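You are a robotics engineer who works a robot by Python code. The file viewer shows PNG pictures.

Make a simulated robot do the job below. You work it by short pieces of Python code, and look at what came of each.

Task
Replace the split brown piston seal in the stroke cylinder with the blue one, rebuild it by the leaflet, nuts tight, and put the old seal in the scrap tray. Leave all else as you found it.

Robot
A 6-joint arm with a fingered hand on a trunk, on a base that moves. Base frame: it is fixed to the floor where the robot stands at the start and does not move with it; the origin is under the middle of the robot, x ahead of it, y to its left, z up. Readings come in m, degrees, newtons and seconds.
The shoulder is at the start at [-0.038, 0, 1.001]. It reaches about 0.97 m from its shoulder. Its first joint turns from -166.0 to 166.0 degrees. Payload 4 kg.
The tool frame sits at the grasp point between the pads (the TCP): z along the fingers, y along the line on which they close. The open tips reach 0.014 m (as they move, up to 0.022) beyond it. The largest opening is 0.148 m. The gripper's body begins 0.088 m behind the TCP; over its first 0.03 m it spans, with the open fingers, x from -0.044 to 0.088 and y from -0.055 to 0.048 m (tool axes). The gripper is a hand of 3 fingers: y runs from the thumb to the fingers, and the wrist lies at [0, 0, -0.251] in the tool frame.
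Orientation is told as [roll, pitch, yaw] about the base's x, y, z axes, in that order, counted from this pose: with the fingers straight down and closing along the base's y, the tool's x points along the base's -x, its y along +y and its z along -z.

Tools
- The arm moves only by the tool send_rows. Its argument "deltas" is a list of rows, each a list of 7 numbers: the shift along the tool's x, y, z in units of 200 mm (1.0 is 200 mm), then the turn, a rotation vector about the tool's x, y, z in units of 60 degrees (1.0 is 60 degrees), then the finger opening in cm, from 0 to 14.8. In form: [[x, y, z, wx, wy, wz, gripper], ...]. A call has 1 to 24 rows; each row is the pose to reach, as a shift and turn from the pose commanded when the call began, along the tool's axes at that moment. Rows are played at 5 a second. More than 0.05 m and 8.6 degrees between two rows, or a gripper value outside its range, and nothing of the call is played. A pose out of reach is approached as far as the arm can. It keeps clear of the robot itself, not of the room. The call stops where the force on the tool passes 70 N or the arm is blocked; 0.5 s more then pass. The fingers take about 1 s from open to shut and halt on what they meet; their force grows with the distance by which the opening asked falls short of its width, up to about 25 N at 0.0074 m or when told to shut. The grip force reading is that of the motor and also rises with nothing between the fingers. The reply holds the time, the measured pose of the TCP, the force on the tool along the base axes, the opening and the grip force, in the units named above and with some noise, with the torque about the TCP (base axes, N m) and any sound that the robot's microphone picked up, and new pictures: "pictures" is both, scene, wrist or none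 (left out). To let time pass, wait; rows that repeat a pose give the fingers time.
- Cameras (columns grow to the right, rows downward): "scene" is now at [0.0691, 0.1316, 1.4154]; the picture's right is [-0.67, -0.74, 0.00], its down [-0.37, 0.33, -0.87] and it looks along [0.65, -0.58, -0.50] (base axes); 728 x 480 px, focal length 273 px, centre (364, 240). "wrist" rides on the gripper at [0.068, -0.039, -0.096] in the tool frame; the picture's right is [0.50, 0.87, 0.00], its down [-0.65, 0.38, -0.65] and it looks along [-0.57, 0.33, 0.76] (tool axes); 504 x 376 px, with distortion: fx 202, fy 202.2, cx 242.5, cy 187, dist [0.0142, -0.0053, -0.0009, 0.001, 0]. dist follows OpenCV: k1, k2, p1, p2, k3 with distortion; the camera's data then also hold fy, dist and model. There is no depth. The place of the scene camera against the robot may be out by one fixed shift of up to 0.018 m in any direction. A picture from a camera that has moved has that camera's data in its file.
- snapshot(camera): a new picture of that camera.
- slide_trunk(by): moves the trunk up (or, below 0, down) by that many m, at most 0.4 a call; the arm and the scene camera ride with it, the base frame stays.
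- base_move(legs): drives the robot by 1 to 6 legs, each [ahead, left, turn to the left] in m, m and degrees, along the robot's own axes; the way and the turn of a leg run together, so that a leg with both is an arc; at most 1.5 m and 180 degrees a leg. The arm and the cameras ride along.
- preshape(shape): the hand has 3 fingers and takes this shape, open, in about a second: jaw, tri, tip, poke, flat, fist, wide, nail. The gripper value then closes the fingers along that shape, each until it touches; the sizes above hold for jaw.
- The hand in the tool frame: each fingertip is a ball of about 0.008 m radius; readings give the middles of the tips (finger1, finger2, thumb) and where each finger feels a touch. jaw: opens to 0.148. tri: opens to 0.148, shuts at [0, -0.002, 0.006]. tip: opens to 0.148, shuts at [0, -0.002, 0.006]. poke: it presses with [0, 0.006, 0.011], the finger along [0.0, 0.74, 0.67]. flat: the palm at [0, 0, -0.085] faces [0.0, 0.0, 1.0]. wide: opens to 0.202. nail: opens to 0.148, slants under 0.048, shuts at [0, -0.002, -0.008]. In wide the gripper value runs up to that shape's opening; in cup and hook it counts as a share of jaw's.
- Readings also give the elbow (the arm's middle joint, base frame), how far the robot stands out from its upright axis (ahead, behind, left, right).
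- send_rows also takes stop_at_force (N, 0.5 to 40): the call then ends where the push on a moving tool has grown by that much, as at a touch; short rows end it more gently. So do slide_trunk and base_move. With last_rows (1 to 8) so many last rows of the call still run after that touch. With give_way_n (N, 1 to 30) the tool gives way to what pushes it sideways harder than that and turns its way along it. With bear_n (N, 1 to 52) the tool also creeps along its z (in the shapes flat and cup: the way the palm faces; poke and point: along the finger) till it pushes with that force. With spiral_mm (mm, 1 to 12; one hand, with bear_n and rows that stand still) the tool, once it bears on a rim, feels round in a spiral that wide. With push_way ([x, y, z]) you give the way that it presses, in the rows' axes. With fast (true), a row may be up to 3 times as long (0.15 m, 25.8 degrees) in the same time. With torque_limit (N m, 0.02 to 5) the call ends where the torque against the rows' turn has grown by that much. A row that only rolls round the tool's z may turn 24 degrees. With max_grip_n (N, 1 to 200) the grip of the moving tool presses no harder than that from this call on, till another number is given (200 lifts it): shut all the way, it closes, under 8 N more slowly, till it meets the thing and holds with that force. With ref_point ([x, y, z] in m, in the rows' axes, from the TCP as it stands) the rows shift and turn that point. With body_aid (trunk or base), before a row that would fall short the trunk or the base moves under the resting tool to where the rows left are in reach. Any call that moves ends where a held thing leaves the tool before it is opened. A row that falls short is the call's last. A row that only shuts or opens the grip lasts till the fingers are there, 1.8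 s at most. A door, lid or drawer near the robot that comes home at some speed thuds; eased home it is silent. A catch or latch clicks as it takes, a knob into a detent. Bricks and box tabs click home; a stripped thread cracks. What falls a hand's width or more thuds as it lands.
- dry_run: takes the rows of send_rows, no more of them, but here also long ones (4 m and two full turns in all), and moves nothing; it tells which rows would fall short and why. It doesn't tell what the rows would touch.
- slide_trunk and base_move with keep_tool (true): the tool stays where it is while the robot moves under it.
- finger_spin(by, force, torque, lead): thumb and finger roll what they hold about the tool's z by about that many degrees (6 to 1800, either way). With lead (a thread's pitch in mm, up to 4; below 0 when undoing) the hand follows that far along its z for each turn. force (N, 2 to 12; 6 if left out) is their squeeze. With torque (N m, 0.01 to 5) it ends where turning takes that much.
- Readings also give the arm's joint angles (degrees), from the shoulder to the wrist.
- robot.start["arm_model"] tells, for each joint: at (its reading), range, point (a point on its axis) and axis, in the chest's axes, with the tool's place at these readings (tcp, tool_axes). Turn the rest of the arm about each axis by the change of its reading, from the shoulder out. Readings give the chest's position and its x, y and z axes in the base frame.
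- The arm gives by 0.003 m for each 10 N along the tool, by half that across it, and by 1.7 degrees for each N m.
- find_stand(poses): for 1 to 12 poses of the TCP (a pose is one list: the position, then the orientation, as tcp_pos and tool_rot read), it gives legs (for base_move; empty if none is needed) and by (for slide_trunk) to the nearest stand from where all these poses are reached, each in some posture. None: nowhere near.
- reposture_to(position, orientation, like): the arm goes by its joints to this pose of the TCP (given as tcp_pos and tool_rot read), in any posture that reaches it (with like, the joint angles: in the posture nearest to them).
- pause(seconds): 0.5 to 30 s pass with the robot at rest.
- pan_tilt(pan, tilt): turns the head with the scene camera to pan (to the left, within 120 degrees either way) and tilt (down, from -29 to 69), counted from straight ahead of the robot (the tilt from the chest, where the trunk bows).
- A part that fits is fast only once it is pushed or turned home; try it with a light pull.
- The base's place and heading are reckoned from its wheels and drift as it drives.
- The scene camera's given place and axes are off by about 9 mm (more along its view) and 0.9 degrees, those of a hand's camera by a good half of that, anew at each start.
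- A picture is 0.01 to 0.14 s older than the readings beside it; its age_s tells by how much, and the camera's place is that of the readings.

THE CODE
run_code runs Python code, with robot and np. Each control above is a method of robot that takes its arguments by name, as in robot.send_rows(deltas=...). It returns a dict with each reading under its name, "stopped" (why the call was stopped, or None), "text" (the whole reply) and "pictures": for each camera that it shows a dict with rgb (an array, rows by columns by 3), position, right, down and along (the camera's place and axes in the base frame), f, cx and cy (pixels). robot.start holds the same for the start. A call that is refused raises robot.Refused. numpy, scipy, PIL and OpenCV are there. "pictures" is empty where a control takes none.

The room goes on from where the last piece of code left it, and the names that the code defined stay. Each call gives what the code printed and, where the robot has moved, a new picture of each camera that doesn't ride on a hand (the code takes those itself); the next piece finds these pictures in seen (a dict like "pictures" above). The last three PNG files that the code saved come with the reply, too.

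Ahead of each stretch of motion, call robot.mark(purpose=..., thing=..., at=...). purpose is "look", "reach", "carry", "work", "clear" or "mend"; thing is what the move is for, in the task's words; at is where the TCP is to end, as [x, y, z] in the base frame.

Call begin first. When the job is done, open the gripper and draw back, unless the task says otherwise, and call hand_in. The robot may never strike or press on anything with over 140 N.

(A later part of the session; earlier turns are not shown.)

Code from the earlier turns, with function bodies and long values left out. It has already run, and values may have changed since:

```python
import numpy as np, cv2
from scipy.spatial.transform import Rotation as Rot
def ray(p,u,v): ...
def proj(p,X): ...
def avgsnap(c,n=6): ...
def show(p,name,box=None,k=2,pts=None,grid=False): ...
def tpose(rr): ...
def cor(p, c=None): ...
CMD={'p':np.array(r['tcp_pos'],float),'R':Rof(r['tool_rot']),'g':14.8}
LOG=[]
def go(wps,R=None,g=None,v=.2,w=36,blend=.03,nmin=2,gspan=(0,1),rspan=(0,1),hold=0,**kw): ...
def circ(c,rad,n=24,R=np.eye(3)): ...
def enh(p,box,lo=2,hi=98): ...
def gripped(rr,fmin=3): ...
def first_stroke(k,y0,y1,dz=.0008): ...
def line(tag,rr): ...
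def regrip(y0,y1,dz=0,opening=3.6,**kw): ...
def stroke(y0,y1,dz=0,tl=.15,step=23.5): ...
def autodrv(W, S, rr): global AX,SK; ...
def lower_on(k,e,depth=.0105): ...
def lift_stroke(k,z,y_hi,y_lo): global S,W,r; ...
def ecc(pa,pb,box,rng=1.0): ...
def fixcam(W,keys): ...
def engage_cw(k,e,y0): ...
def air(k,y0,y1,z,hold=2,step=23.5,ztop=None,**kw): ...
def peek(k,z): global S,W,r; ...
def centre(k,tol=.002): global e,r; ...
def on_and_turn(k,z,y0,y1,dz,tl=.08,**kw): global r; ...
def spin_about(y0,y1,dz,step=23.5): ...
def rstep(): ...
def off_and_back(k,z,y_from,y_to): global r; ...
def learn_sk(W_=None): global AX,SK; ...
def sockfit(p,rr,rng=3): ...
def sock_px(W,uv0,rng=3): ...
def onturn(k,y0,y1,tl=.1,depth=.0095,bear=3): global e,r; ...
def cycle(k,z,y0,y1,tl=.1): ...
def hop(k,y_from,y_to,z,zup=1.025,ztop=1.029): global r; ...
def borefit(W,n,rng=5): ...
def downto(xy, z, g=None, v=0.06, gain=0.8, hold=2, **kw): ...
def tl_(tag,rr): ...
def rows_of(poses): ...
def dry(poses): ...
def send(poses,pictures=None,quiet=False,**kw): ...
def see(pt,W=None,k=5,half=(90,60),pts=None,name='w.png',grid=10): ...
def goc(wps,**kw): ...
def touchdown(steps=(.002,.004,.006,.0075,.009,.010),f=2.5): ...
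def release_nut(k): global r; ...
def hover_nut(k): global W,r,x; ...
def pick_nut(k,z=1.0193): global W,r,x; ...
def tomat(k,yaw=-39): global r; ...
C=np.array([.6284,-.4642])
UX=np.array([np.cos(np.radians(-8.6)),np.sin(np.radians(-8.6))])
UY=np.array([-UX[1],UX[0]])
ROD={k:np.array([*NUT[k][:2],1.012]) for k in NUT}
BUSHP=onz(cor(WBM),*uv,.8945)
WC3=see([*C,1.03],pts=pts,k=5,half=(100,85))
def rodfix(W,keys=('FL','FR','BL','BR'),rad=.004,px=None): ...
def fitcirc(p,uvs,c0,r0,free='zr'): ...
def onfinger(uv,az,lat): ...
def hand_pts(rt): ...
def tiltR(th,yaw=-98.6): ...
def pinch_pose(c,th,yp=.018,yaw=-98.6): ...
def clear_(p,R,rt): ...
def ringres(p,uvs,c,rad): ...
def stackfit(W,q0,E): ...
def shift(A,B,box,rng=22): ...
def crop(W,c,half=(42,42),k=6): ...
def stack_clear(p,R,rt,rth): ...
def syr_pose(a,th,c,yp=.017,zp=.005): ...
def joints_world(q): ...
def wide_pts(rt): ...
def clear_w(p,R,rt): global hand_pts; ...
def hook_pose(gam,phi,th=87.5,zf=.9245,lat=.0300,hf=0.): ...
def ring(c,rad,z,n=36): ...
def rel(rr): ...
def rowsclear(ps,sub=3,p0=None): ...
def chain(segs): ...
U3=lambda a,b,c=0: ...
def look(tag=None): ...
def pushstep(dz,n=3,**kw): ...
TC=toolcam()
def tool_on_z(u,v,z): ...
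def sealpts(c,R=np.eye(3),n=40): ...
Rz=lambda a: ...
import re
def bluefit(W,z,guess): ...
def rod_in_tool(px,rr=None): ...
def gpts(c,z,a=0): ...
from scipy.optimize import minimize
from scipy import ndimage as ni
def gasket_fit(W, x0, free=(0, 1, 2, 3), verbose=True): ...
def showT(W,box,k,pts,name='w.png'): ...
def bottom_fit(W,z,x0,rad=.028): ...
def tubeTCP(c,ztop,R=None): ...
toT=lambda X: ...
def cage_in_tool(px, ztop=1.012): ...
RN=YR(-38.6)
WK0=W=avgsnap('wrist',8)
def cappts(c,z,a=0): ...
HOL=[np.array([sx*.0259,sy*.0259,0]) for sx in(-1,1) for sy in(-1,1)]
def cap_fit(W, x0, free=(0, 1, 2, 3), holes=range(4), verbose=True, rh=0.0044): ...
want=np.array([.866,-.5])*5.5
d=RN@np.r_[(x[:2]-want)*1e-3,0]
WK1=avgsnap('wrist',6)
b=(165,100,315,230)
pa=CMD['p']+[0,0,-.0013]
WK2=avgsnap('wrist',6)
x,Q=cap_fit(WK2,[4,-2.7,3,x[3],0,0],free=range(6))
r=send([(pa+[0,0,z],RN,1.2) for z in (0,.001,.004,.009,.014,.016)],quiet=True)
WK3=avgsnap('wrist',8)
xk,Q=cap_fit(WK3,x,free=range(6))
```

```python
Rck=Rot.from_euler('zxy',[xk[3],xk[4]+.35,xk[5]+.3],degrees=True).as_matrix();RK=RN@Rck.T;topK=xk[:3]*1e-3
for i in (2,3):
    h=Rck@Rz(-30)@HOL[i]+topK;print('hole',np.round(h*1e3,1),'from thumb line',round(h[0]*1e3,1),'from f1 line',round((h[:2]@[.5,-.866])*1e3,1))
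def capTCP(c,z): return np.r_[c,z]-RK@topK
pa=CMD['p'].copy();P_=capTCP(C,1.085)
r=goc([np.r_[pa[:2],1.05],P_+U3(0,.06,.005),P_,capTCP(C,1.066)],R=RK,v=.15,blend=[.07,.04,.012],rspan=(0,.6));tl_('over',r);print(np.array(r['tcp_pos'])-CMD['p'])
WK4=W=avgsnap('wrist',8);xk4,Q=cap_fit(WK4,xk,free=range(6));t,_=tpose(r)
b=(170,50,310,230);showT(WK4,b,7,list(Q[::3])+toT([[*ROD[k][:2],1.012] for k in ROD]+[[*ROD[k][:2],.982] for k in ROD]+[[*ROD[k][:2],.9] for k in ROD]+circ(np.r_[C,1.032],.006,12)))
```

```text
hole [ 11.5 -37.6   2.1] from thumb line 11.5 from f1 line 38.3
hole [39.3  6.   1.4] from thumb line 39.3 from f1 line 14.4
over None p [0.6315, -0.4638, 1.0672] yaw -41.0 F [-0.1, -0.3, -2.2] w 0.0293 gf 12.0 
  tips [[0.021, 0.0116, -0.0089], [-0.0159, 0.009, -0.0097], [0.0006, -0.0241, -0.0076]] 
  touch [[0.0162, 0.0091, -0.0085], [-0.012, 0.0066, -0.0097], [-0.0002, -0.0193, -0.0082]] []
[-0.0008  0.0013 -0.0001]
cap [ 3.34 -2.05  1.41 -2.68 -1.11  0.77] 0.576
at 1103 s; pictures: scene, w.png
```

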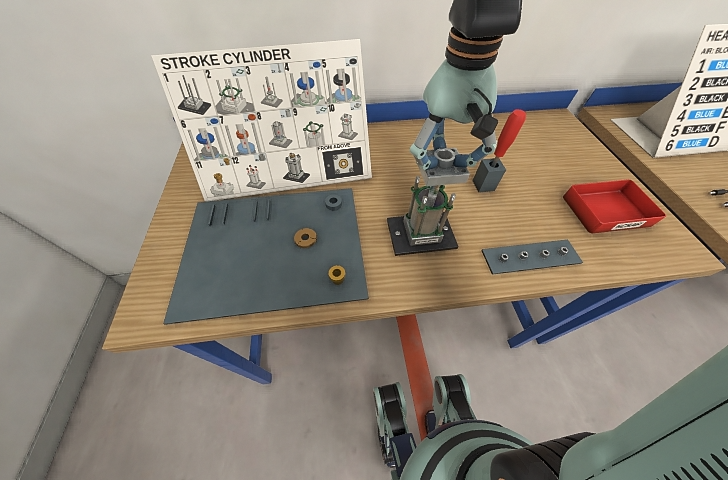

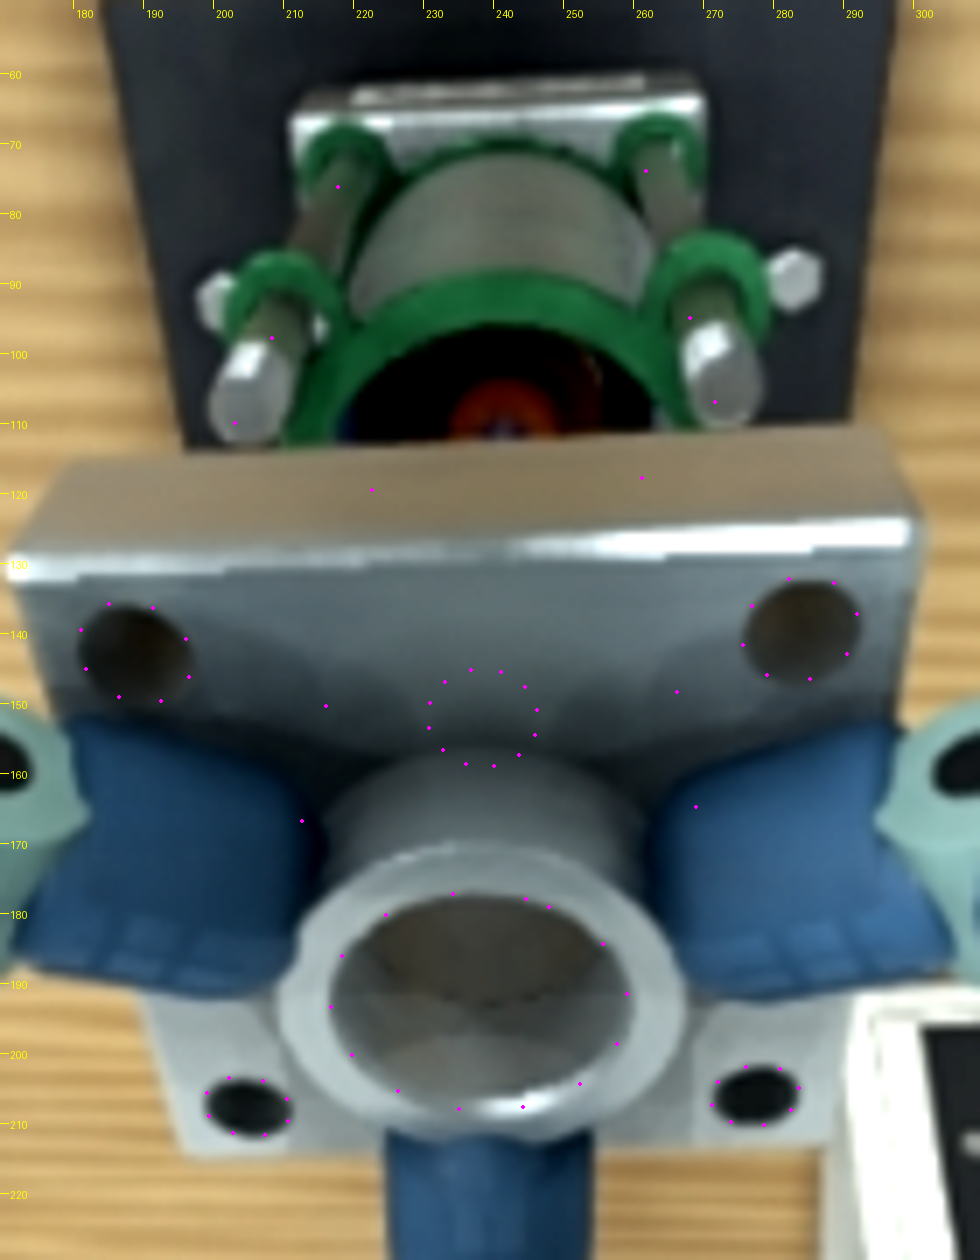

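```python
def front_pair(uvR,uvL,R):
    # the front tie rods' tops from their spacing in the picture; base axes from the TCP
    o,d1=ray(TC,*uvR);_,d2=ray(TC,*uvL);o=R@o;d1=R@d1;d2=R@d2;d1/=-d1[2];d2/=-d2[2];s=.0518/np.linalg.norm(d1-d2);A,B_=o+d1*s,o+d2*s
    e=(B_-A)[:2]/.0518;c=(A+B_)[:2]/2+np.array([e[1],-e[0]])*.0259;return c,A[2],np.degrees(np.arctan2(e[1],e[0]))-90
c,zz,yw=front_pair((204.8,108.3),(273.3,105.7),CMD['R']);print('cage',np.round(c*1e3,1),'dz',round(zz,4),'expected',1.012-t[2],'yaw',yw)
cg=cage_in_tool({'FR':(204.8,108.3),'FL':(273.3,105.7)})
Rk=Rot.from_euler('zxy',(xk4[3:]+xk[3:])/2,degrees=True).as_matrix();pk=(xk4[:3]+xk[:3])/2*1e-3
hb=[CMD['R']@(Rk@(Rz(-30)@h+[0,0,.0185])+pk) for h in HOL];hc=np.mean(hb,0);print('cap holes (underside) centre',np.round(hc*1e3,1),'yaw',np.degrees(np.arctan2(*(hb[3]-hb[2])[1::-1]))-90,'level',np.round([h[2]*1e3 for h in hb],1))
print('UX,UY of cage - cap:',np.round((c-hc[:2])@np.c_[UX,UY]*1e3,1),np.round((cg-hc[:2])@np.c_[UX,UY]*1e3,1))
showT(WC3,b,7,None,'a.png')
```

```text
cage [-3.4  0.8] dz -0.0565 expected -0.055199999999999916 yaw -8.964168817956747
cage [[-4.0, 1.3], [-3.7, 0.9]]
cap holes (underside) centre [ -4.    0.9 -19.8] yaw -8.537008072332156 level [-20.1 -19.8 -19.9 -19.6]
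UX,UY of cage - cap: [0.6 0. ] [0.1 0.2]
at 1103 s; pictures: a.png
```

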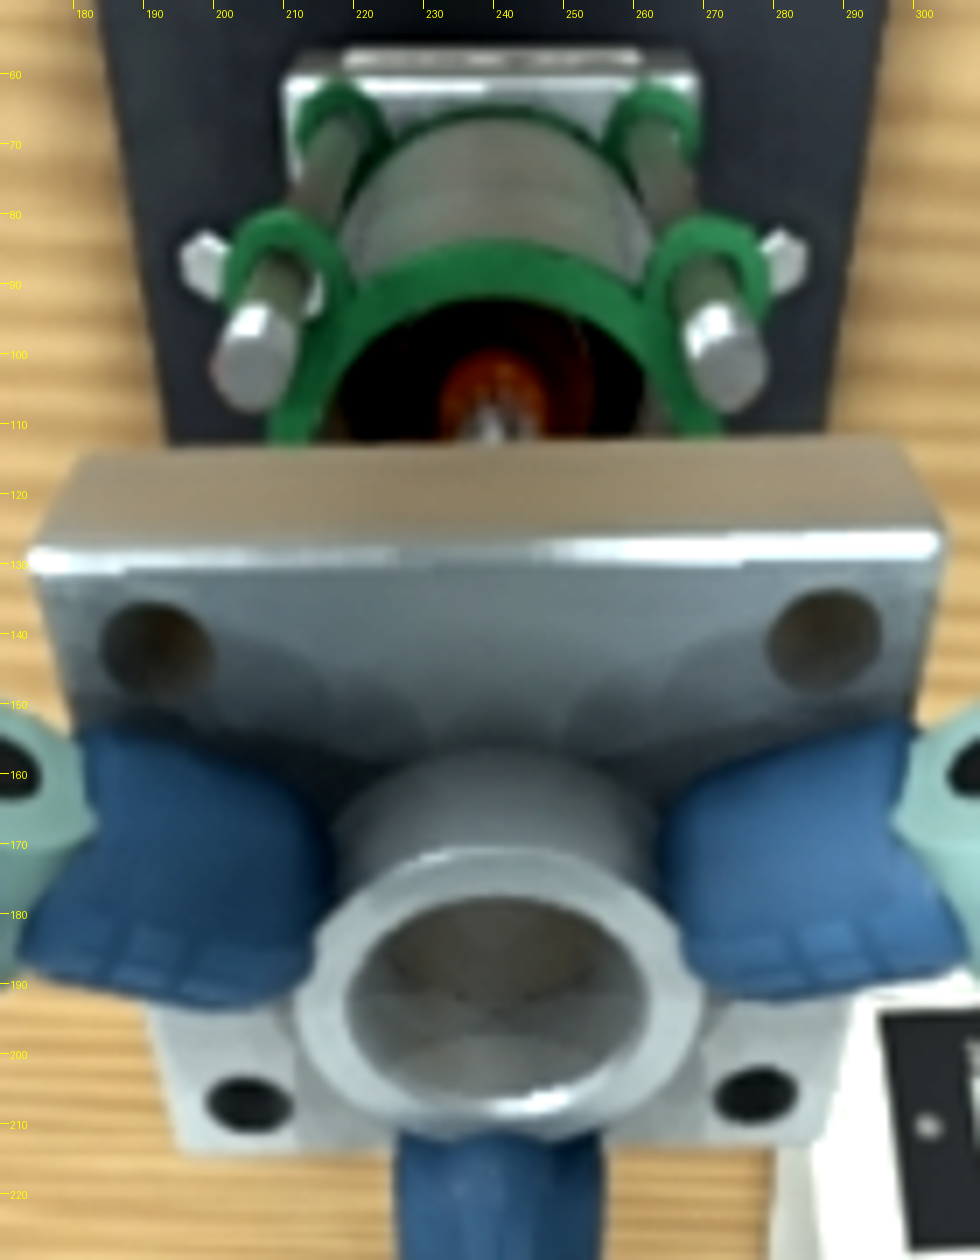

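```python
pa=CMD['p']+U3(.0002,0);tK=np.array(r['tcp_pos'])
zs=[1.060,1.052,1.044,1.038,1.035,1.033,1.031,1.029,1.027,1.024,1.021]
r=send([(np.r_[pa[:2],z],RK,1.2) for z in zs],quiet=True,stop_at_force=3);tl_('down',r);print(np.array(r['tcp_pos'])-tK)
WK5=W=avgsnap('wrist',6);xk5,Q=cap_fit(WK5,xk,free=range(6));t,_=tpose(r)
b=(170,50,310,230);showT(WK5,b,7,toT([[*ROD[k][:2],.9] for k in ROD]+circ(np.r_[C,1.032],.006,12)))
S=avgsnap('scene',8);show(S,'s.png',box=(390,150,480,250),k=10)
```

```text
down None p [0.6318, -0.465, 1.0215] yaw -41.0 F [-0.9, 0.3, -2.3] w 0.0297 gf 12.4 
  tips [[0.021, 0.0116, -0.0089], [-0.0146, 0.0091, -0.0108], [0.0006, -0.0241, -0.0076]] 
  touch [[0.0165, 0.0096, -0.0092], [-0.0109, 0.0055, -0.0086], [0.0, -0.0186, -0.0086]] []
[ 0.0003 -0.0012 -0.0457]
cap [ 3.21 -1.83  1.37 -2.35 -1.23  0.15] 0.594
at 1106 s; pictures: scene, w.png, s.png
```

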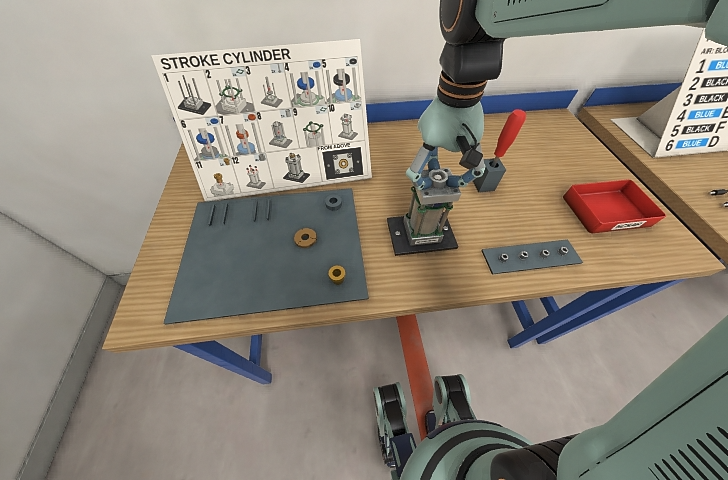

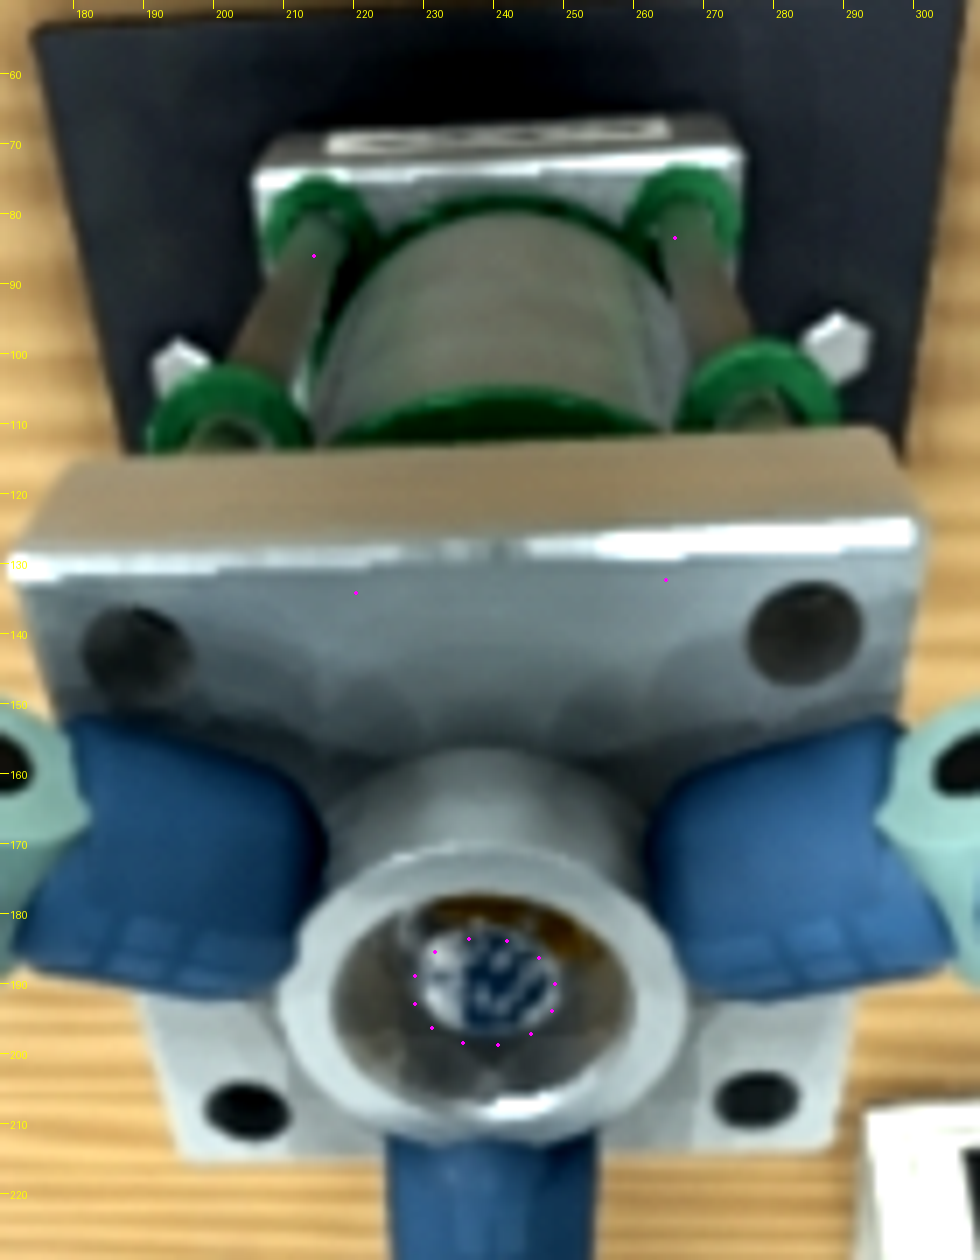

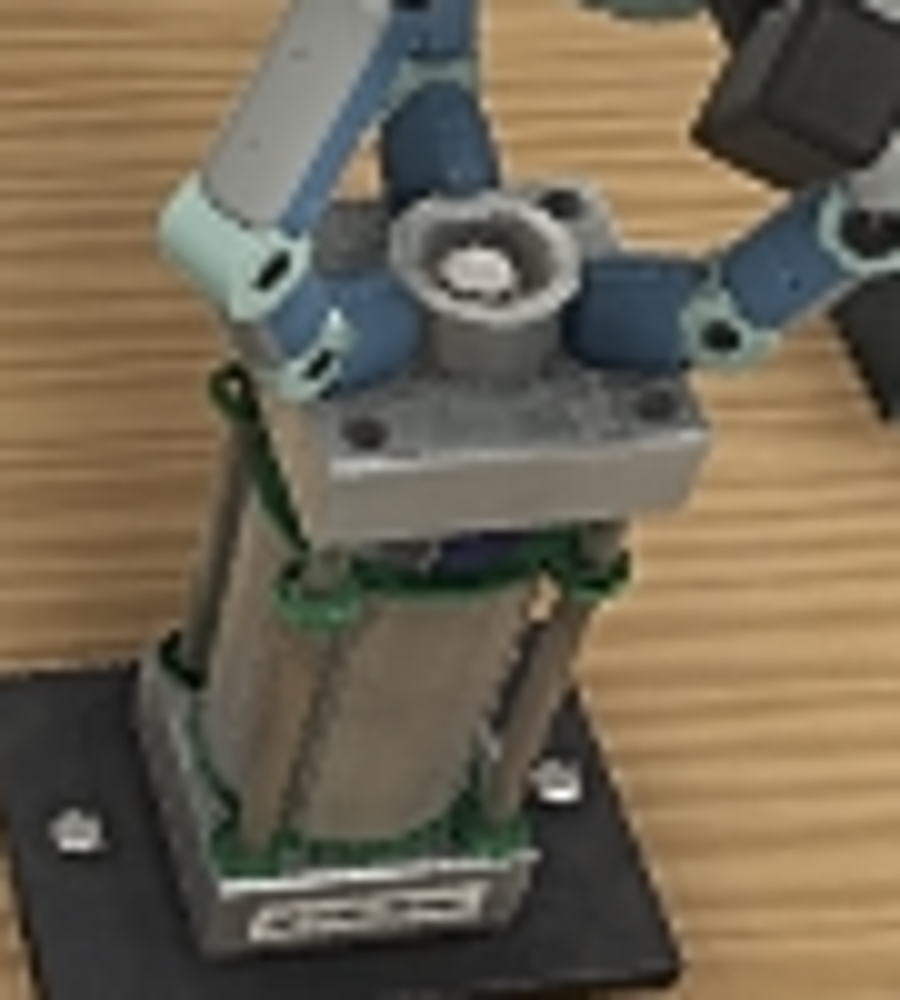

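```python
pa=CMD['p'].copy()
r=send([(np.r_[pa[:2],z],RK,1.2) for z in (1.018,1.015,1.012,1.010,1.008,1.006,1.004,1.002,1.0,.998)],quiet=True,stop_at_force=6);tl_('seat',r);print(CMD['p'])
WK6=W=avgsnap('wrist',6);t,_=tpose(r)
b=(160,60,320,230);showT(WK6,b,7,toT([[*ROD[k][:2],1.012] for k in ROD]))
S=avgsnap('scene',8);show(S,'s.png',box=(390,150,480,250),k=10)
```

```text
seat stopped in row 10: the force on the tool changed by as much as was asked; the commanded pose now lies on the row's line, as far along as the tool got p [0.6316, -0.4654, 1.0019] yaw -41.0 F [-1.2, -0.1, 0.2] w 0.0302 gf 12.3 
  tips [[0.0212, 0.0109, -0.0087], [-0.0151, 0.0091, -0.0109], [0.0006, -0.0241, -0.0076]] 
  touch [[0.0159, 0.0098, -0.0094], [-0.0112, 0.0049, -0.009], [0.0, -0.0182, -0.0083]] []
[ 0.6325 -0.4651  1.0019]
at 1108 s; pictures: scene, w.png, s.png
```

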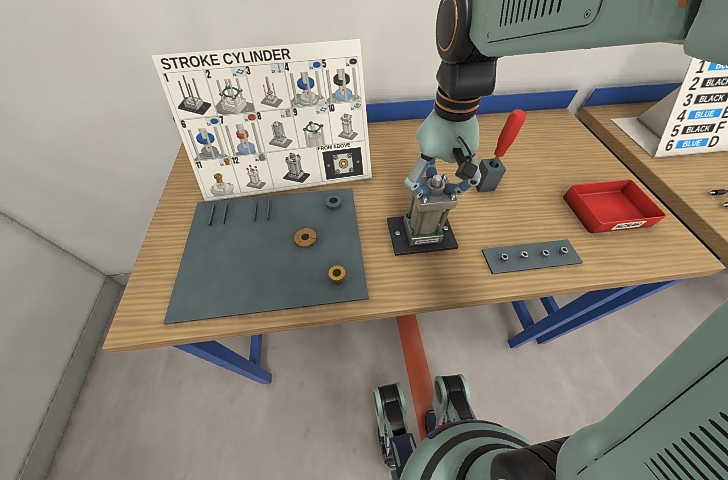

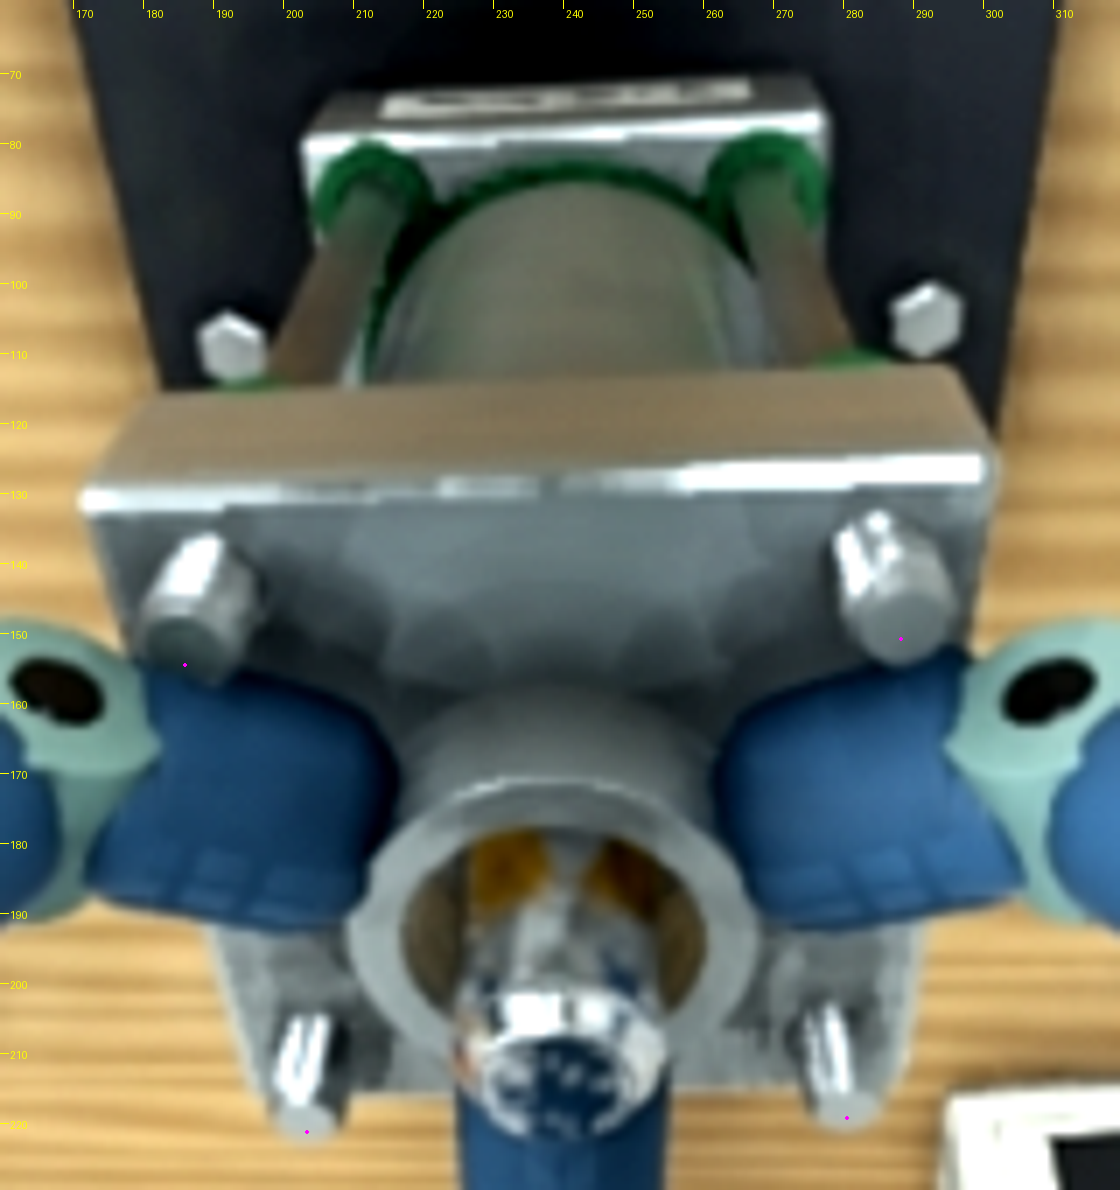

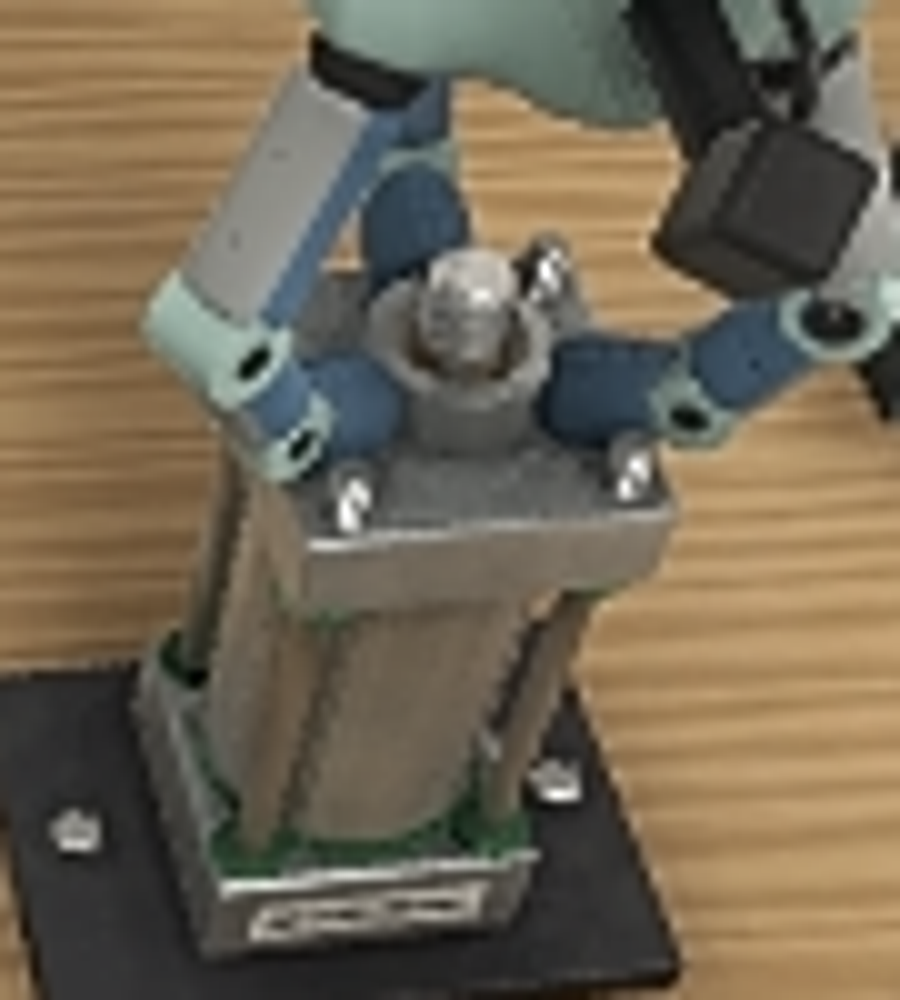

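```python
robot.mark(purpose='clear',thing='cap',at=list(np.round(np.r_[CMD['p'][:2],1.05],4)))
pa=CMD['p']+[0,0,-.0003]
r=send([(pa,RK,2.6),(pa,RK,3.8),(pa+[0,0,.001],RK,4.4),(pa+[0,0,.006],RK,4.4)],quiet=True);tl_('open',r)
robot.mark(purpose='reach',thing='brass bush',at=[*np.round(BUSHP[:2],4),.8875])
r=goc([np.r_[pa[:2],1.07],np.r_[BUSHP[:2],1.03],np.r_[BUSHP[:2],.908]],v=.16,blend=[.025,.06],g=4.4,R=RN,rspan=(.2,.7));tl_('hover',r);print(np.array(r['tcp_pos'])[:2]-BUSHP[:2])
WV0=W=avgsnap('wrist',8);b=(190,120,290,220)
show(cor(enh(W,b)),'w.png',box=b,k=10,pts=circ(np.r_[BUSHP[:2],.8945],.0083,16)+circ(np.r_[BUSHP[:2],.8945],.0155),grid=10)
S=avgsnap('scene',8);show(S,'s.png',box=(390,160,480,250),k=10)
```

```text
open None p [0.6327, -0.4641, 1.0078] yaw -41.0 F [0.3, 0.4, 0.2] w 0.0471 gf 0.1 
  tips [[0.0274, 0.016, -0.0075], [-0.0254, 0.0155, -0.0082], [-0.0003, -0.031, -0.0076]] 
  touch None []
hover None p [0.5643, -0.2578, 0.9082] yaw -38.7 F [0.6, 0.0, -0.1] w 0.0469 gf 0.0 
  tips [[0.0272, 0.0153, -0.0086], [-0.0254, 0.0155, -0.0082], [-0.0003, -0.031, -0.0076]] 
  touch None []
[-0.0016 -0.0005]
at 1114 s; pictures: scene, w.png, s.png
```

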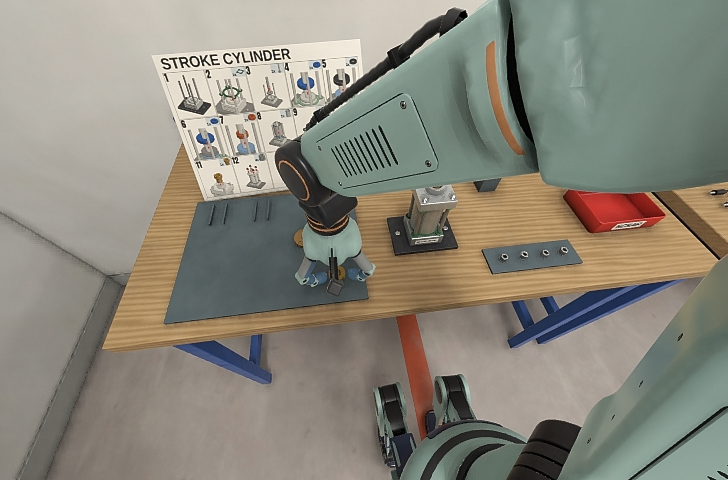

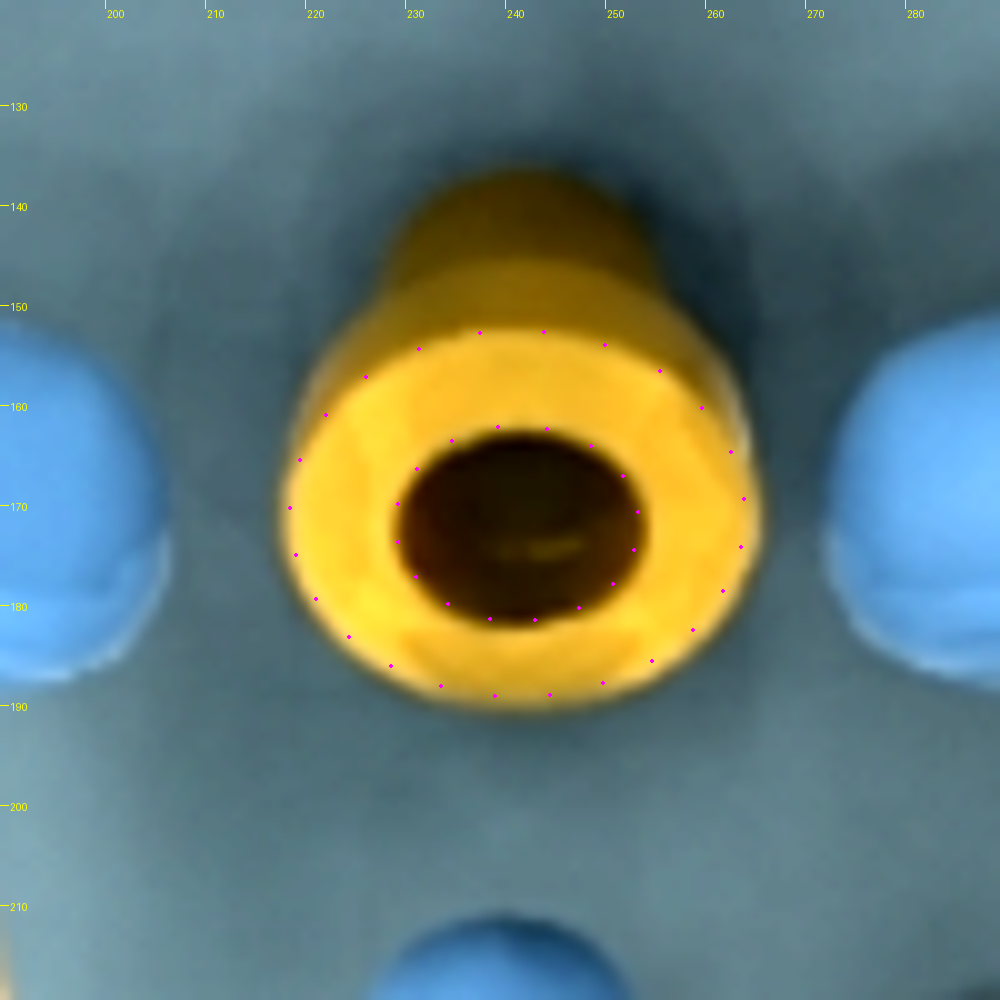

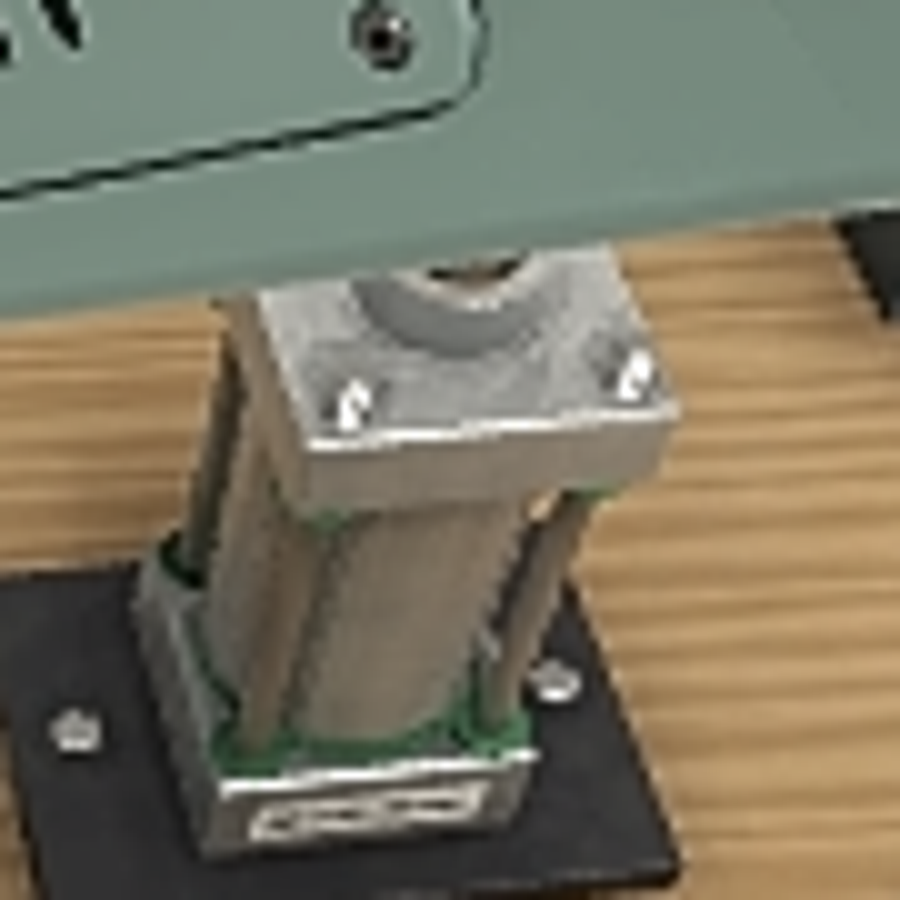

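```python
for i,tx in enumerate(LOG):
    h=[l for l in tx.split('\n') if 'heard' in l]
    if h: print(i,h,re.search(r'tcp_pos: (.*)',tx).group(1),re.search(r'wrist_force: (.*)',tx).group(1),re.search(r'time_s: (.*)',tx).group(1))
cT=tool_on_z(241.7,172.2,r['tcp_pos'][2]-.8953);print(np.round(cT,4))
pa=CMD['p']+RN@np.r_[cT[:2],0]*.7
r=go([np.r_[pa[:2],.8845]],g=4.2,v=.06,quiet=True);tl_('down',r)
r=send([(CMD['p'],RN,g) for g in (3.5,2.8,2.2,2.2)],quiet=True,max_grip_n=5);tl_('pinch',r);PV=np.array(r['tcp_pos'])
WV1=W=avgsnap('wrist',6);b=(190,130,290,230);showT(W,b,10,circ([0,0,PV[2]-.8953],.0163)+circ([0,0,PV[2]-.8953],.0085,16)+circ([0,0,PV[2]-.8655],.012,16))
```

```text
297 ['heard: pop'] [0.6289, -0.4389, 1.1218] [0.6, -0.4, -2.1] 870.4
331 ['heard: snap'] [0.627, -0.4729, 0.9606] [-0.2, 0.4, 2.7] 1015.2
[0.0011 0.0015 0.0129]
down None p [0.5659, -0.2558, 0.8835] yaw -38.7 F [0.2, 0.1, 0.1] w 0.0427 gf 0.1 
  tips [[0.0247, 0.0135, -0.0095], [-0.025, 0.0152, -0.0091], [0.0004, -0.029, -0.0077]] 
  touch None []
pinch None p [0.5659, -0.2558, 0.8836] yaw -38.7 F [-0.05, -0.01, 0.28] w 0.0292 gf 4.8 
  tips [[0.0194, 0.011, -0.0085], [-0.0181, 0.0096, -0.0092], [-0.0003, -0.0216, -0.0087]] 
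  touch [[0.0134, 0.0078, -0.0096], [-0.0114, 0.0089, -0.0094], [0.0017, -0.0156, -0.009]] []
at 1117 s; pictures: scene, w.png
```

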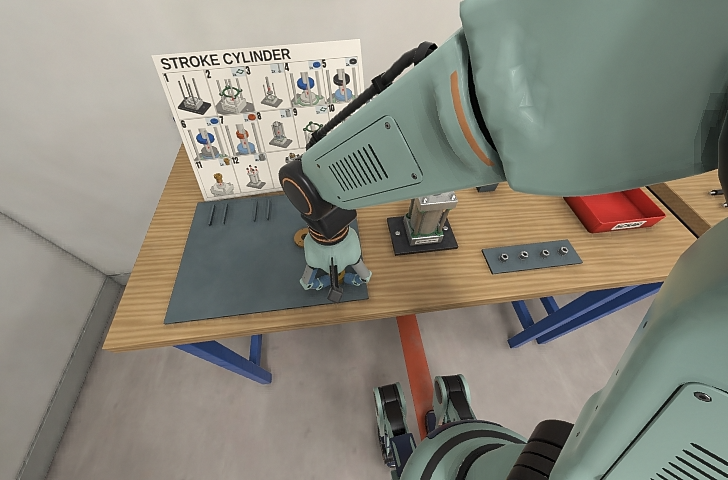

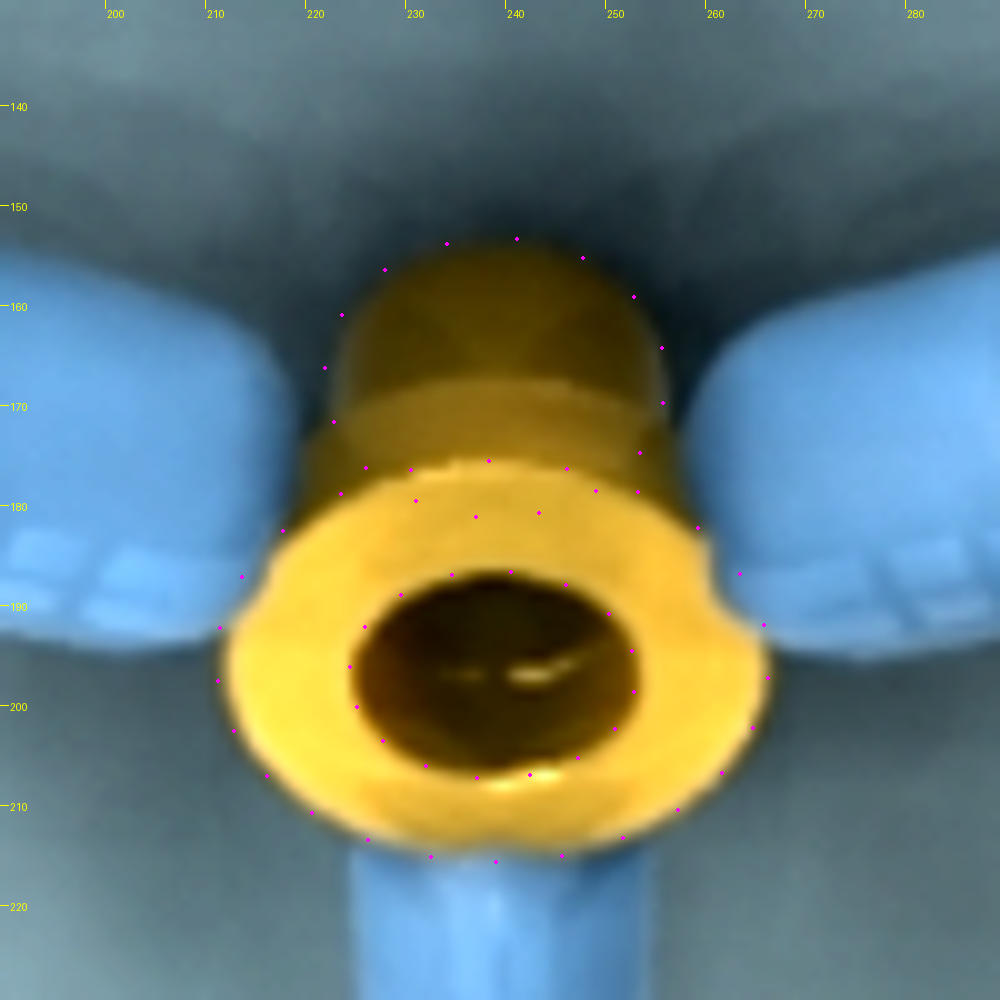

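```python
robot.mark(purpose='carry',thing='brass bush',at=[*np.round(C,4),1.013])
pa=CMD['p'].copy()
r=goc([np.r_[pa[:2],1.04],np.r_[C,1.082]+U3(0,.04),np.r_[C,1.078],np.r_[C,1.059]],v=.15,blend=[.07,.025,.012]);tl_('over',r);print(np.array(r['tcp_pos'])-CMD['p'])
WV2=W=avgsnap('wrist',8);t,_=tpose(r)
b=(185,90,295,225);showT(W,b,9,circ([0,0,-.0117],.0085,16)+circ([0,0,.018],.012,16)+toT([[*ROD[k][:2],1.012] for k in ROD]+circ(np.r_[C,1.0145],.0165)))
```

```text
over None p [0.6271, -0.4636, 1.0583] yaw -38.7 F [-0.9, -0.6, 0.5] w 0.0286 gf 5.0 
  tips [[0.0194, 0.011, -0.0085], [-0.0181, 0.0096, -0.0092], [-0.0003, -0.0216, -0.0087]] 
  touch [[0.013, 0.0078, -0.0088], [-0.012, 0.0098, -0.0094], [0.0027, -0.0162, -0.0092]] []
[-0.0013  0.0006 -0.0007]
at 1121 s; pictures: scene, w.png
```

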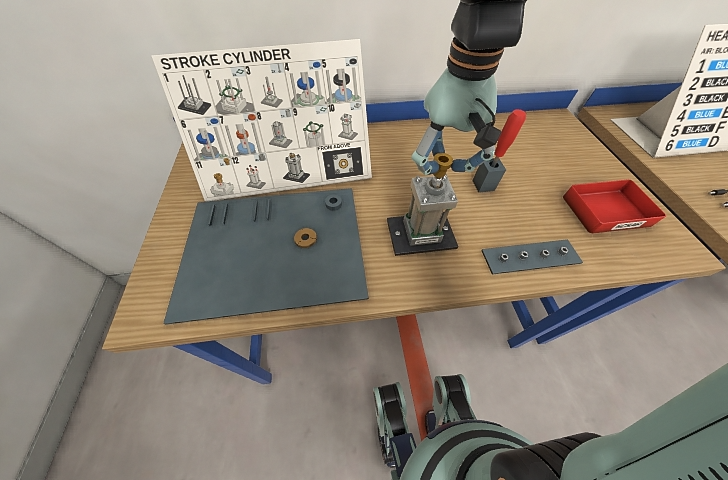

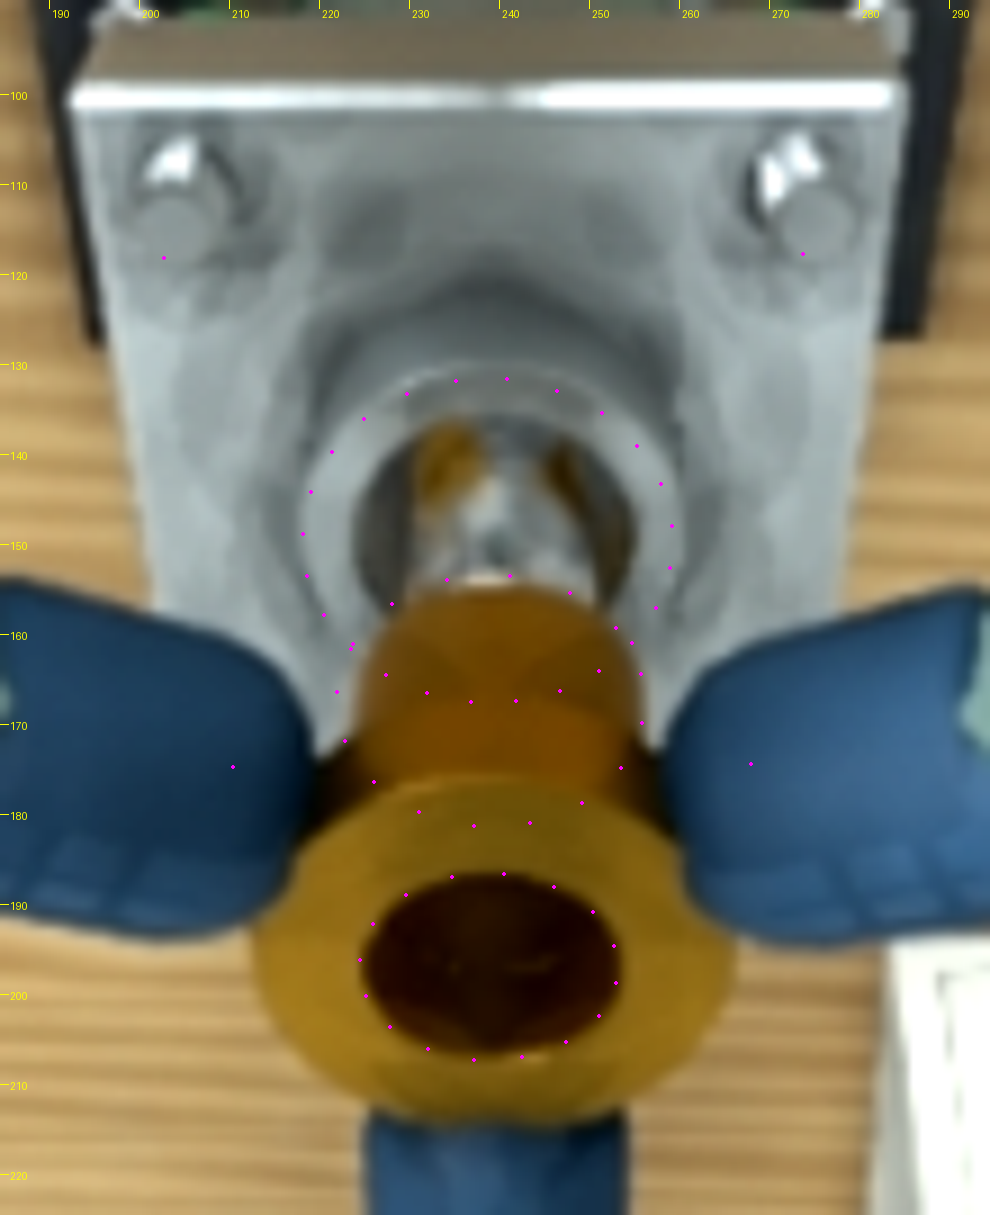

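```python
pa=CMD['p']+U3(-.0003,.0004)
zs=[1.055,1.052,1.050,1.048,1.046,1.043,1.039,1.035,1.033,1.031,1.029,1.026,1.022,1.018,1.015,1.013]
r=send([(np.r_[pa[:2],z],RN,2.2) for z in zs],quiet=True,stop_at_force=2.5);tl_('down',r)
WV3=W=avgsnap('wrist',6);t,_=tpose(r);b=(175,110,305,235);showT(W,b,9,toT([[*ROD[k][:2],1.012] for k in ROD]+circ(np.r_[C,1.023],.0163)))
S=avgsnap('scene',8);show(S,'s.png',box=(400,150,470,220),k=12)
```

```text
down stopped in row 16: the force on the tool changed by as much as was asked; the commanded pose now lies on the row's line, as far along as the tool got p [0.6283, -0.4638, 1.0152] yaw -38.7 F [-0.2, 0.3, 0.1] w 0.0283 gf 4.9 
  tips [[0.0177, 0.0107, -0.0085], [-0.0173, 0.0111, -0.0094], [-0.0003, -0.0216, -0.0087]] 
  touch [[0.0128, 0.0074, -0.0075], [-0.0127, 0.009, -0.0092], [0.0003, -0.0162, -0.0067]] []
at 1124 s; pictures: scene, w.png, s.png
```

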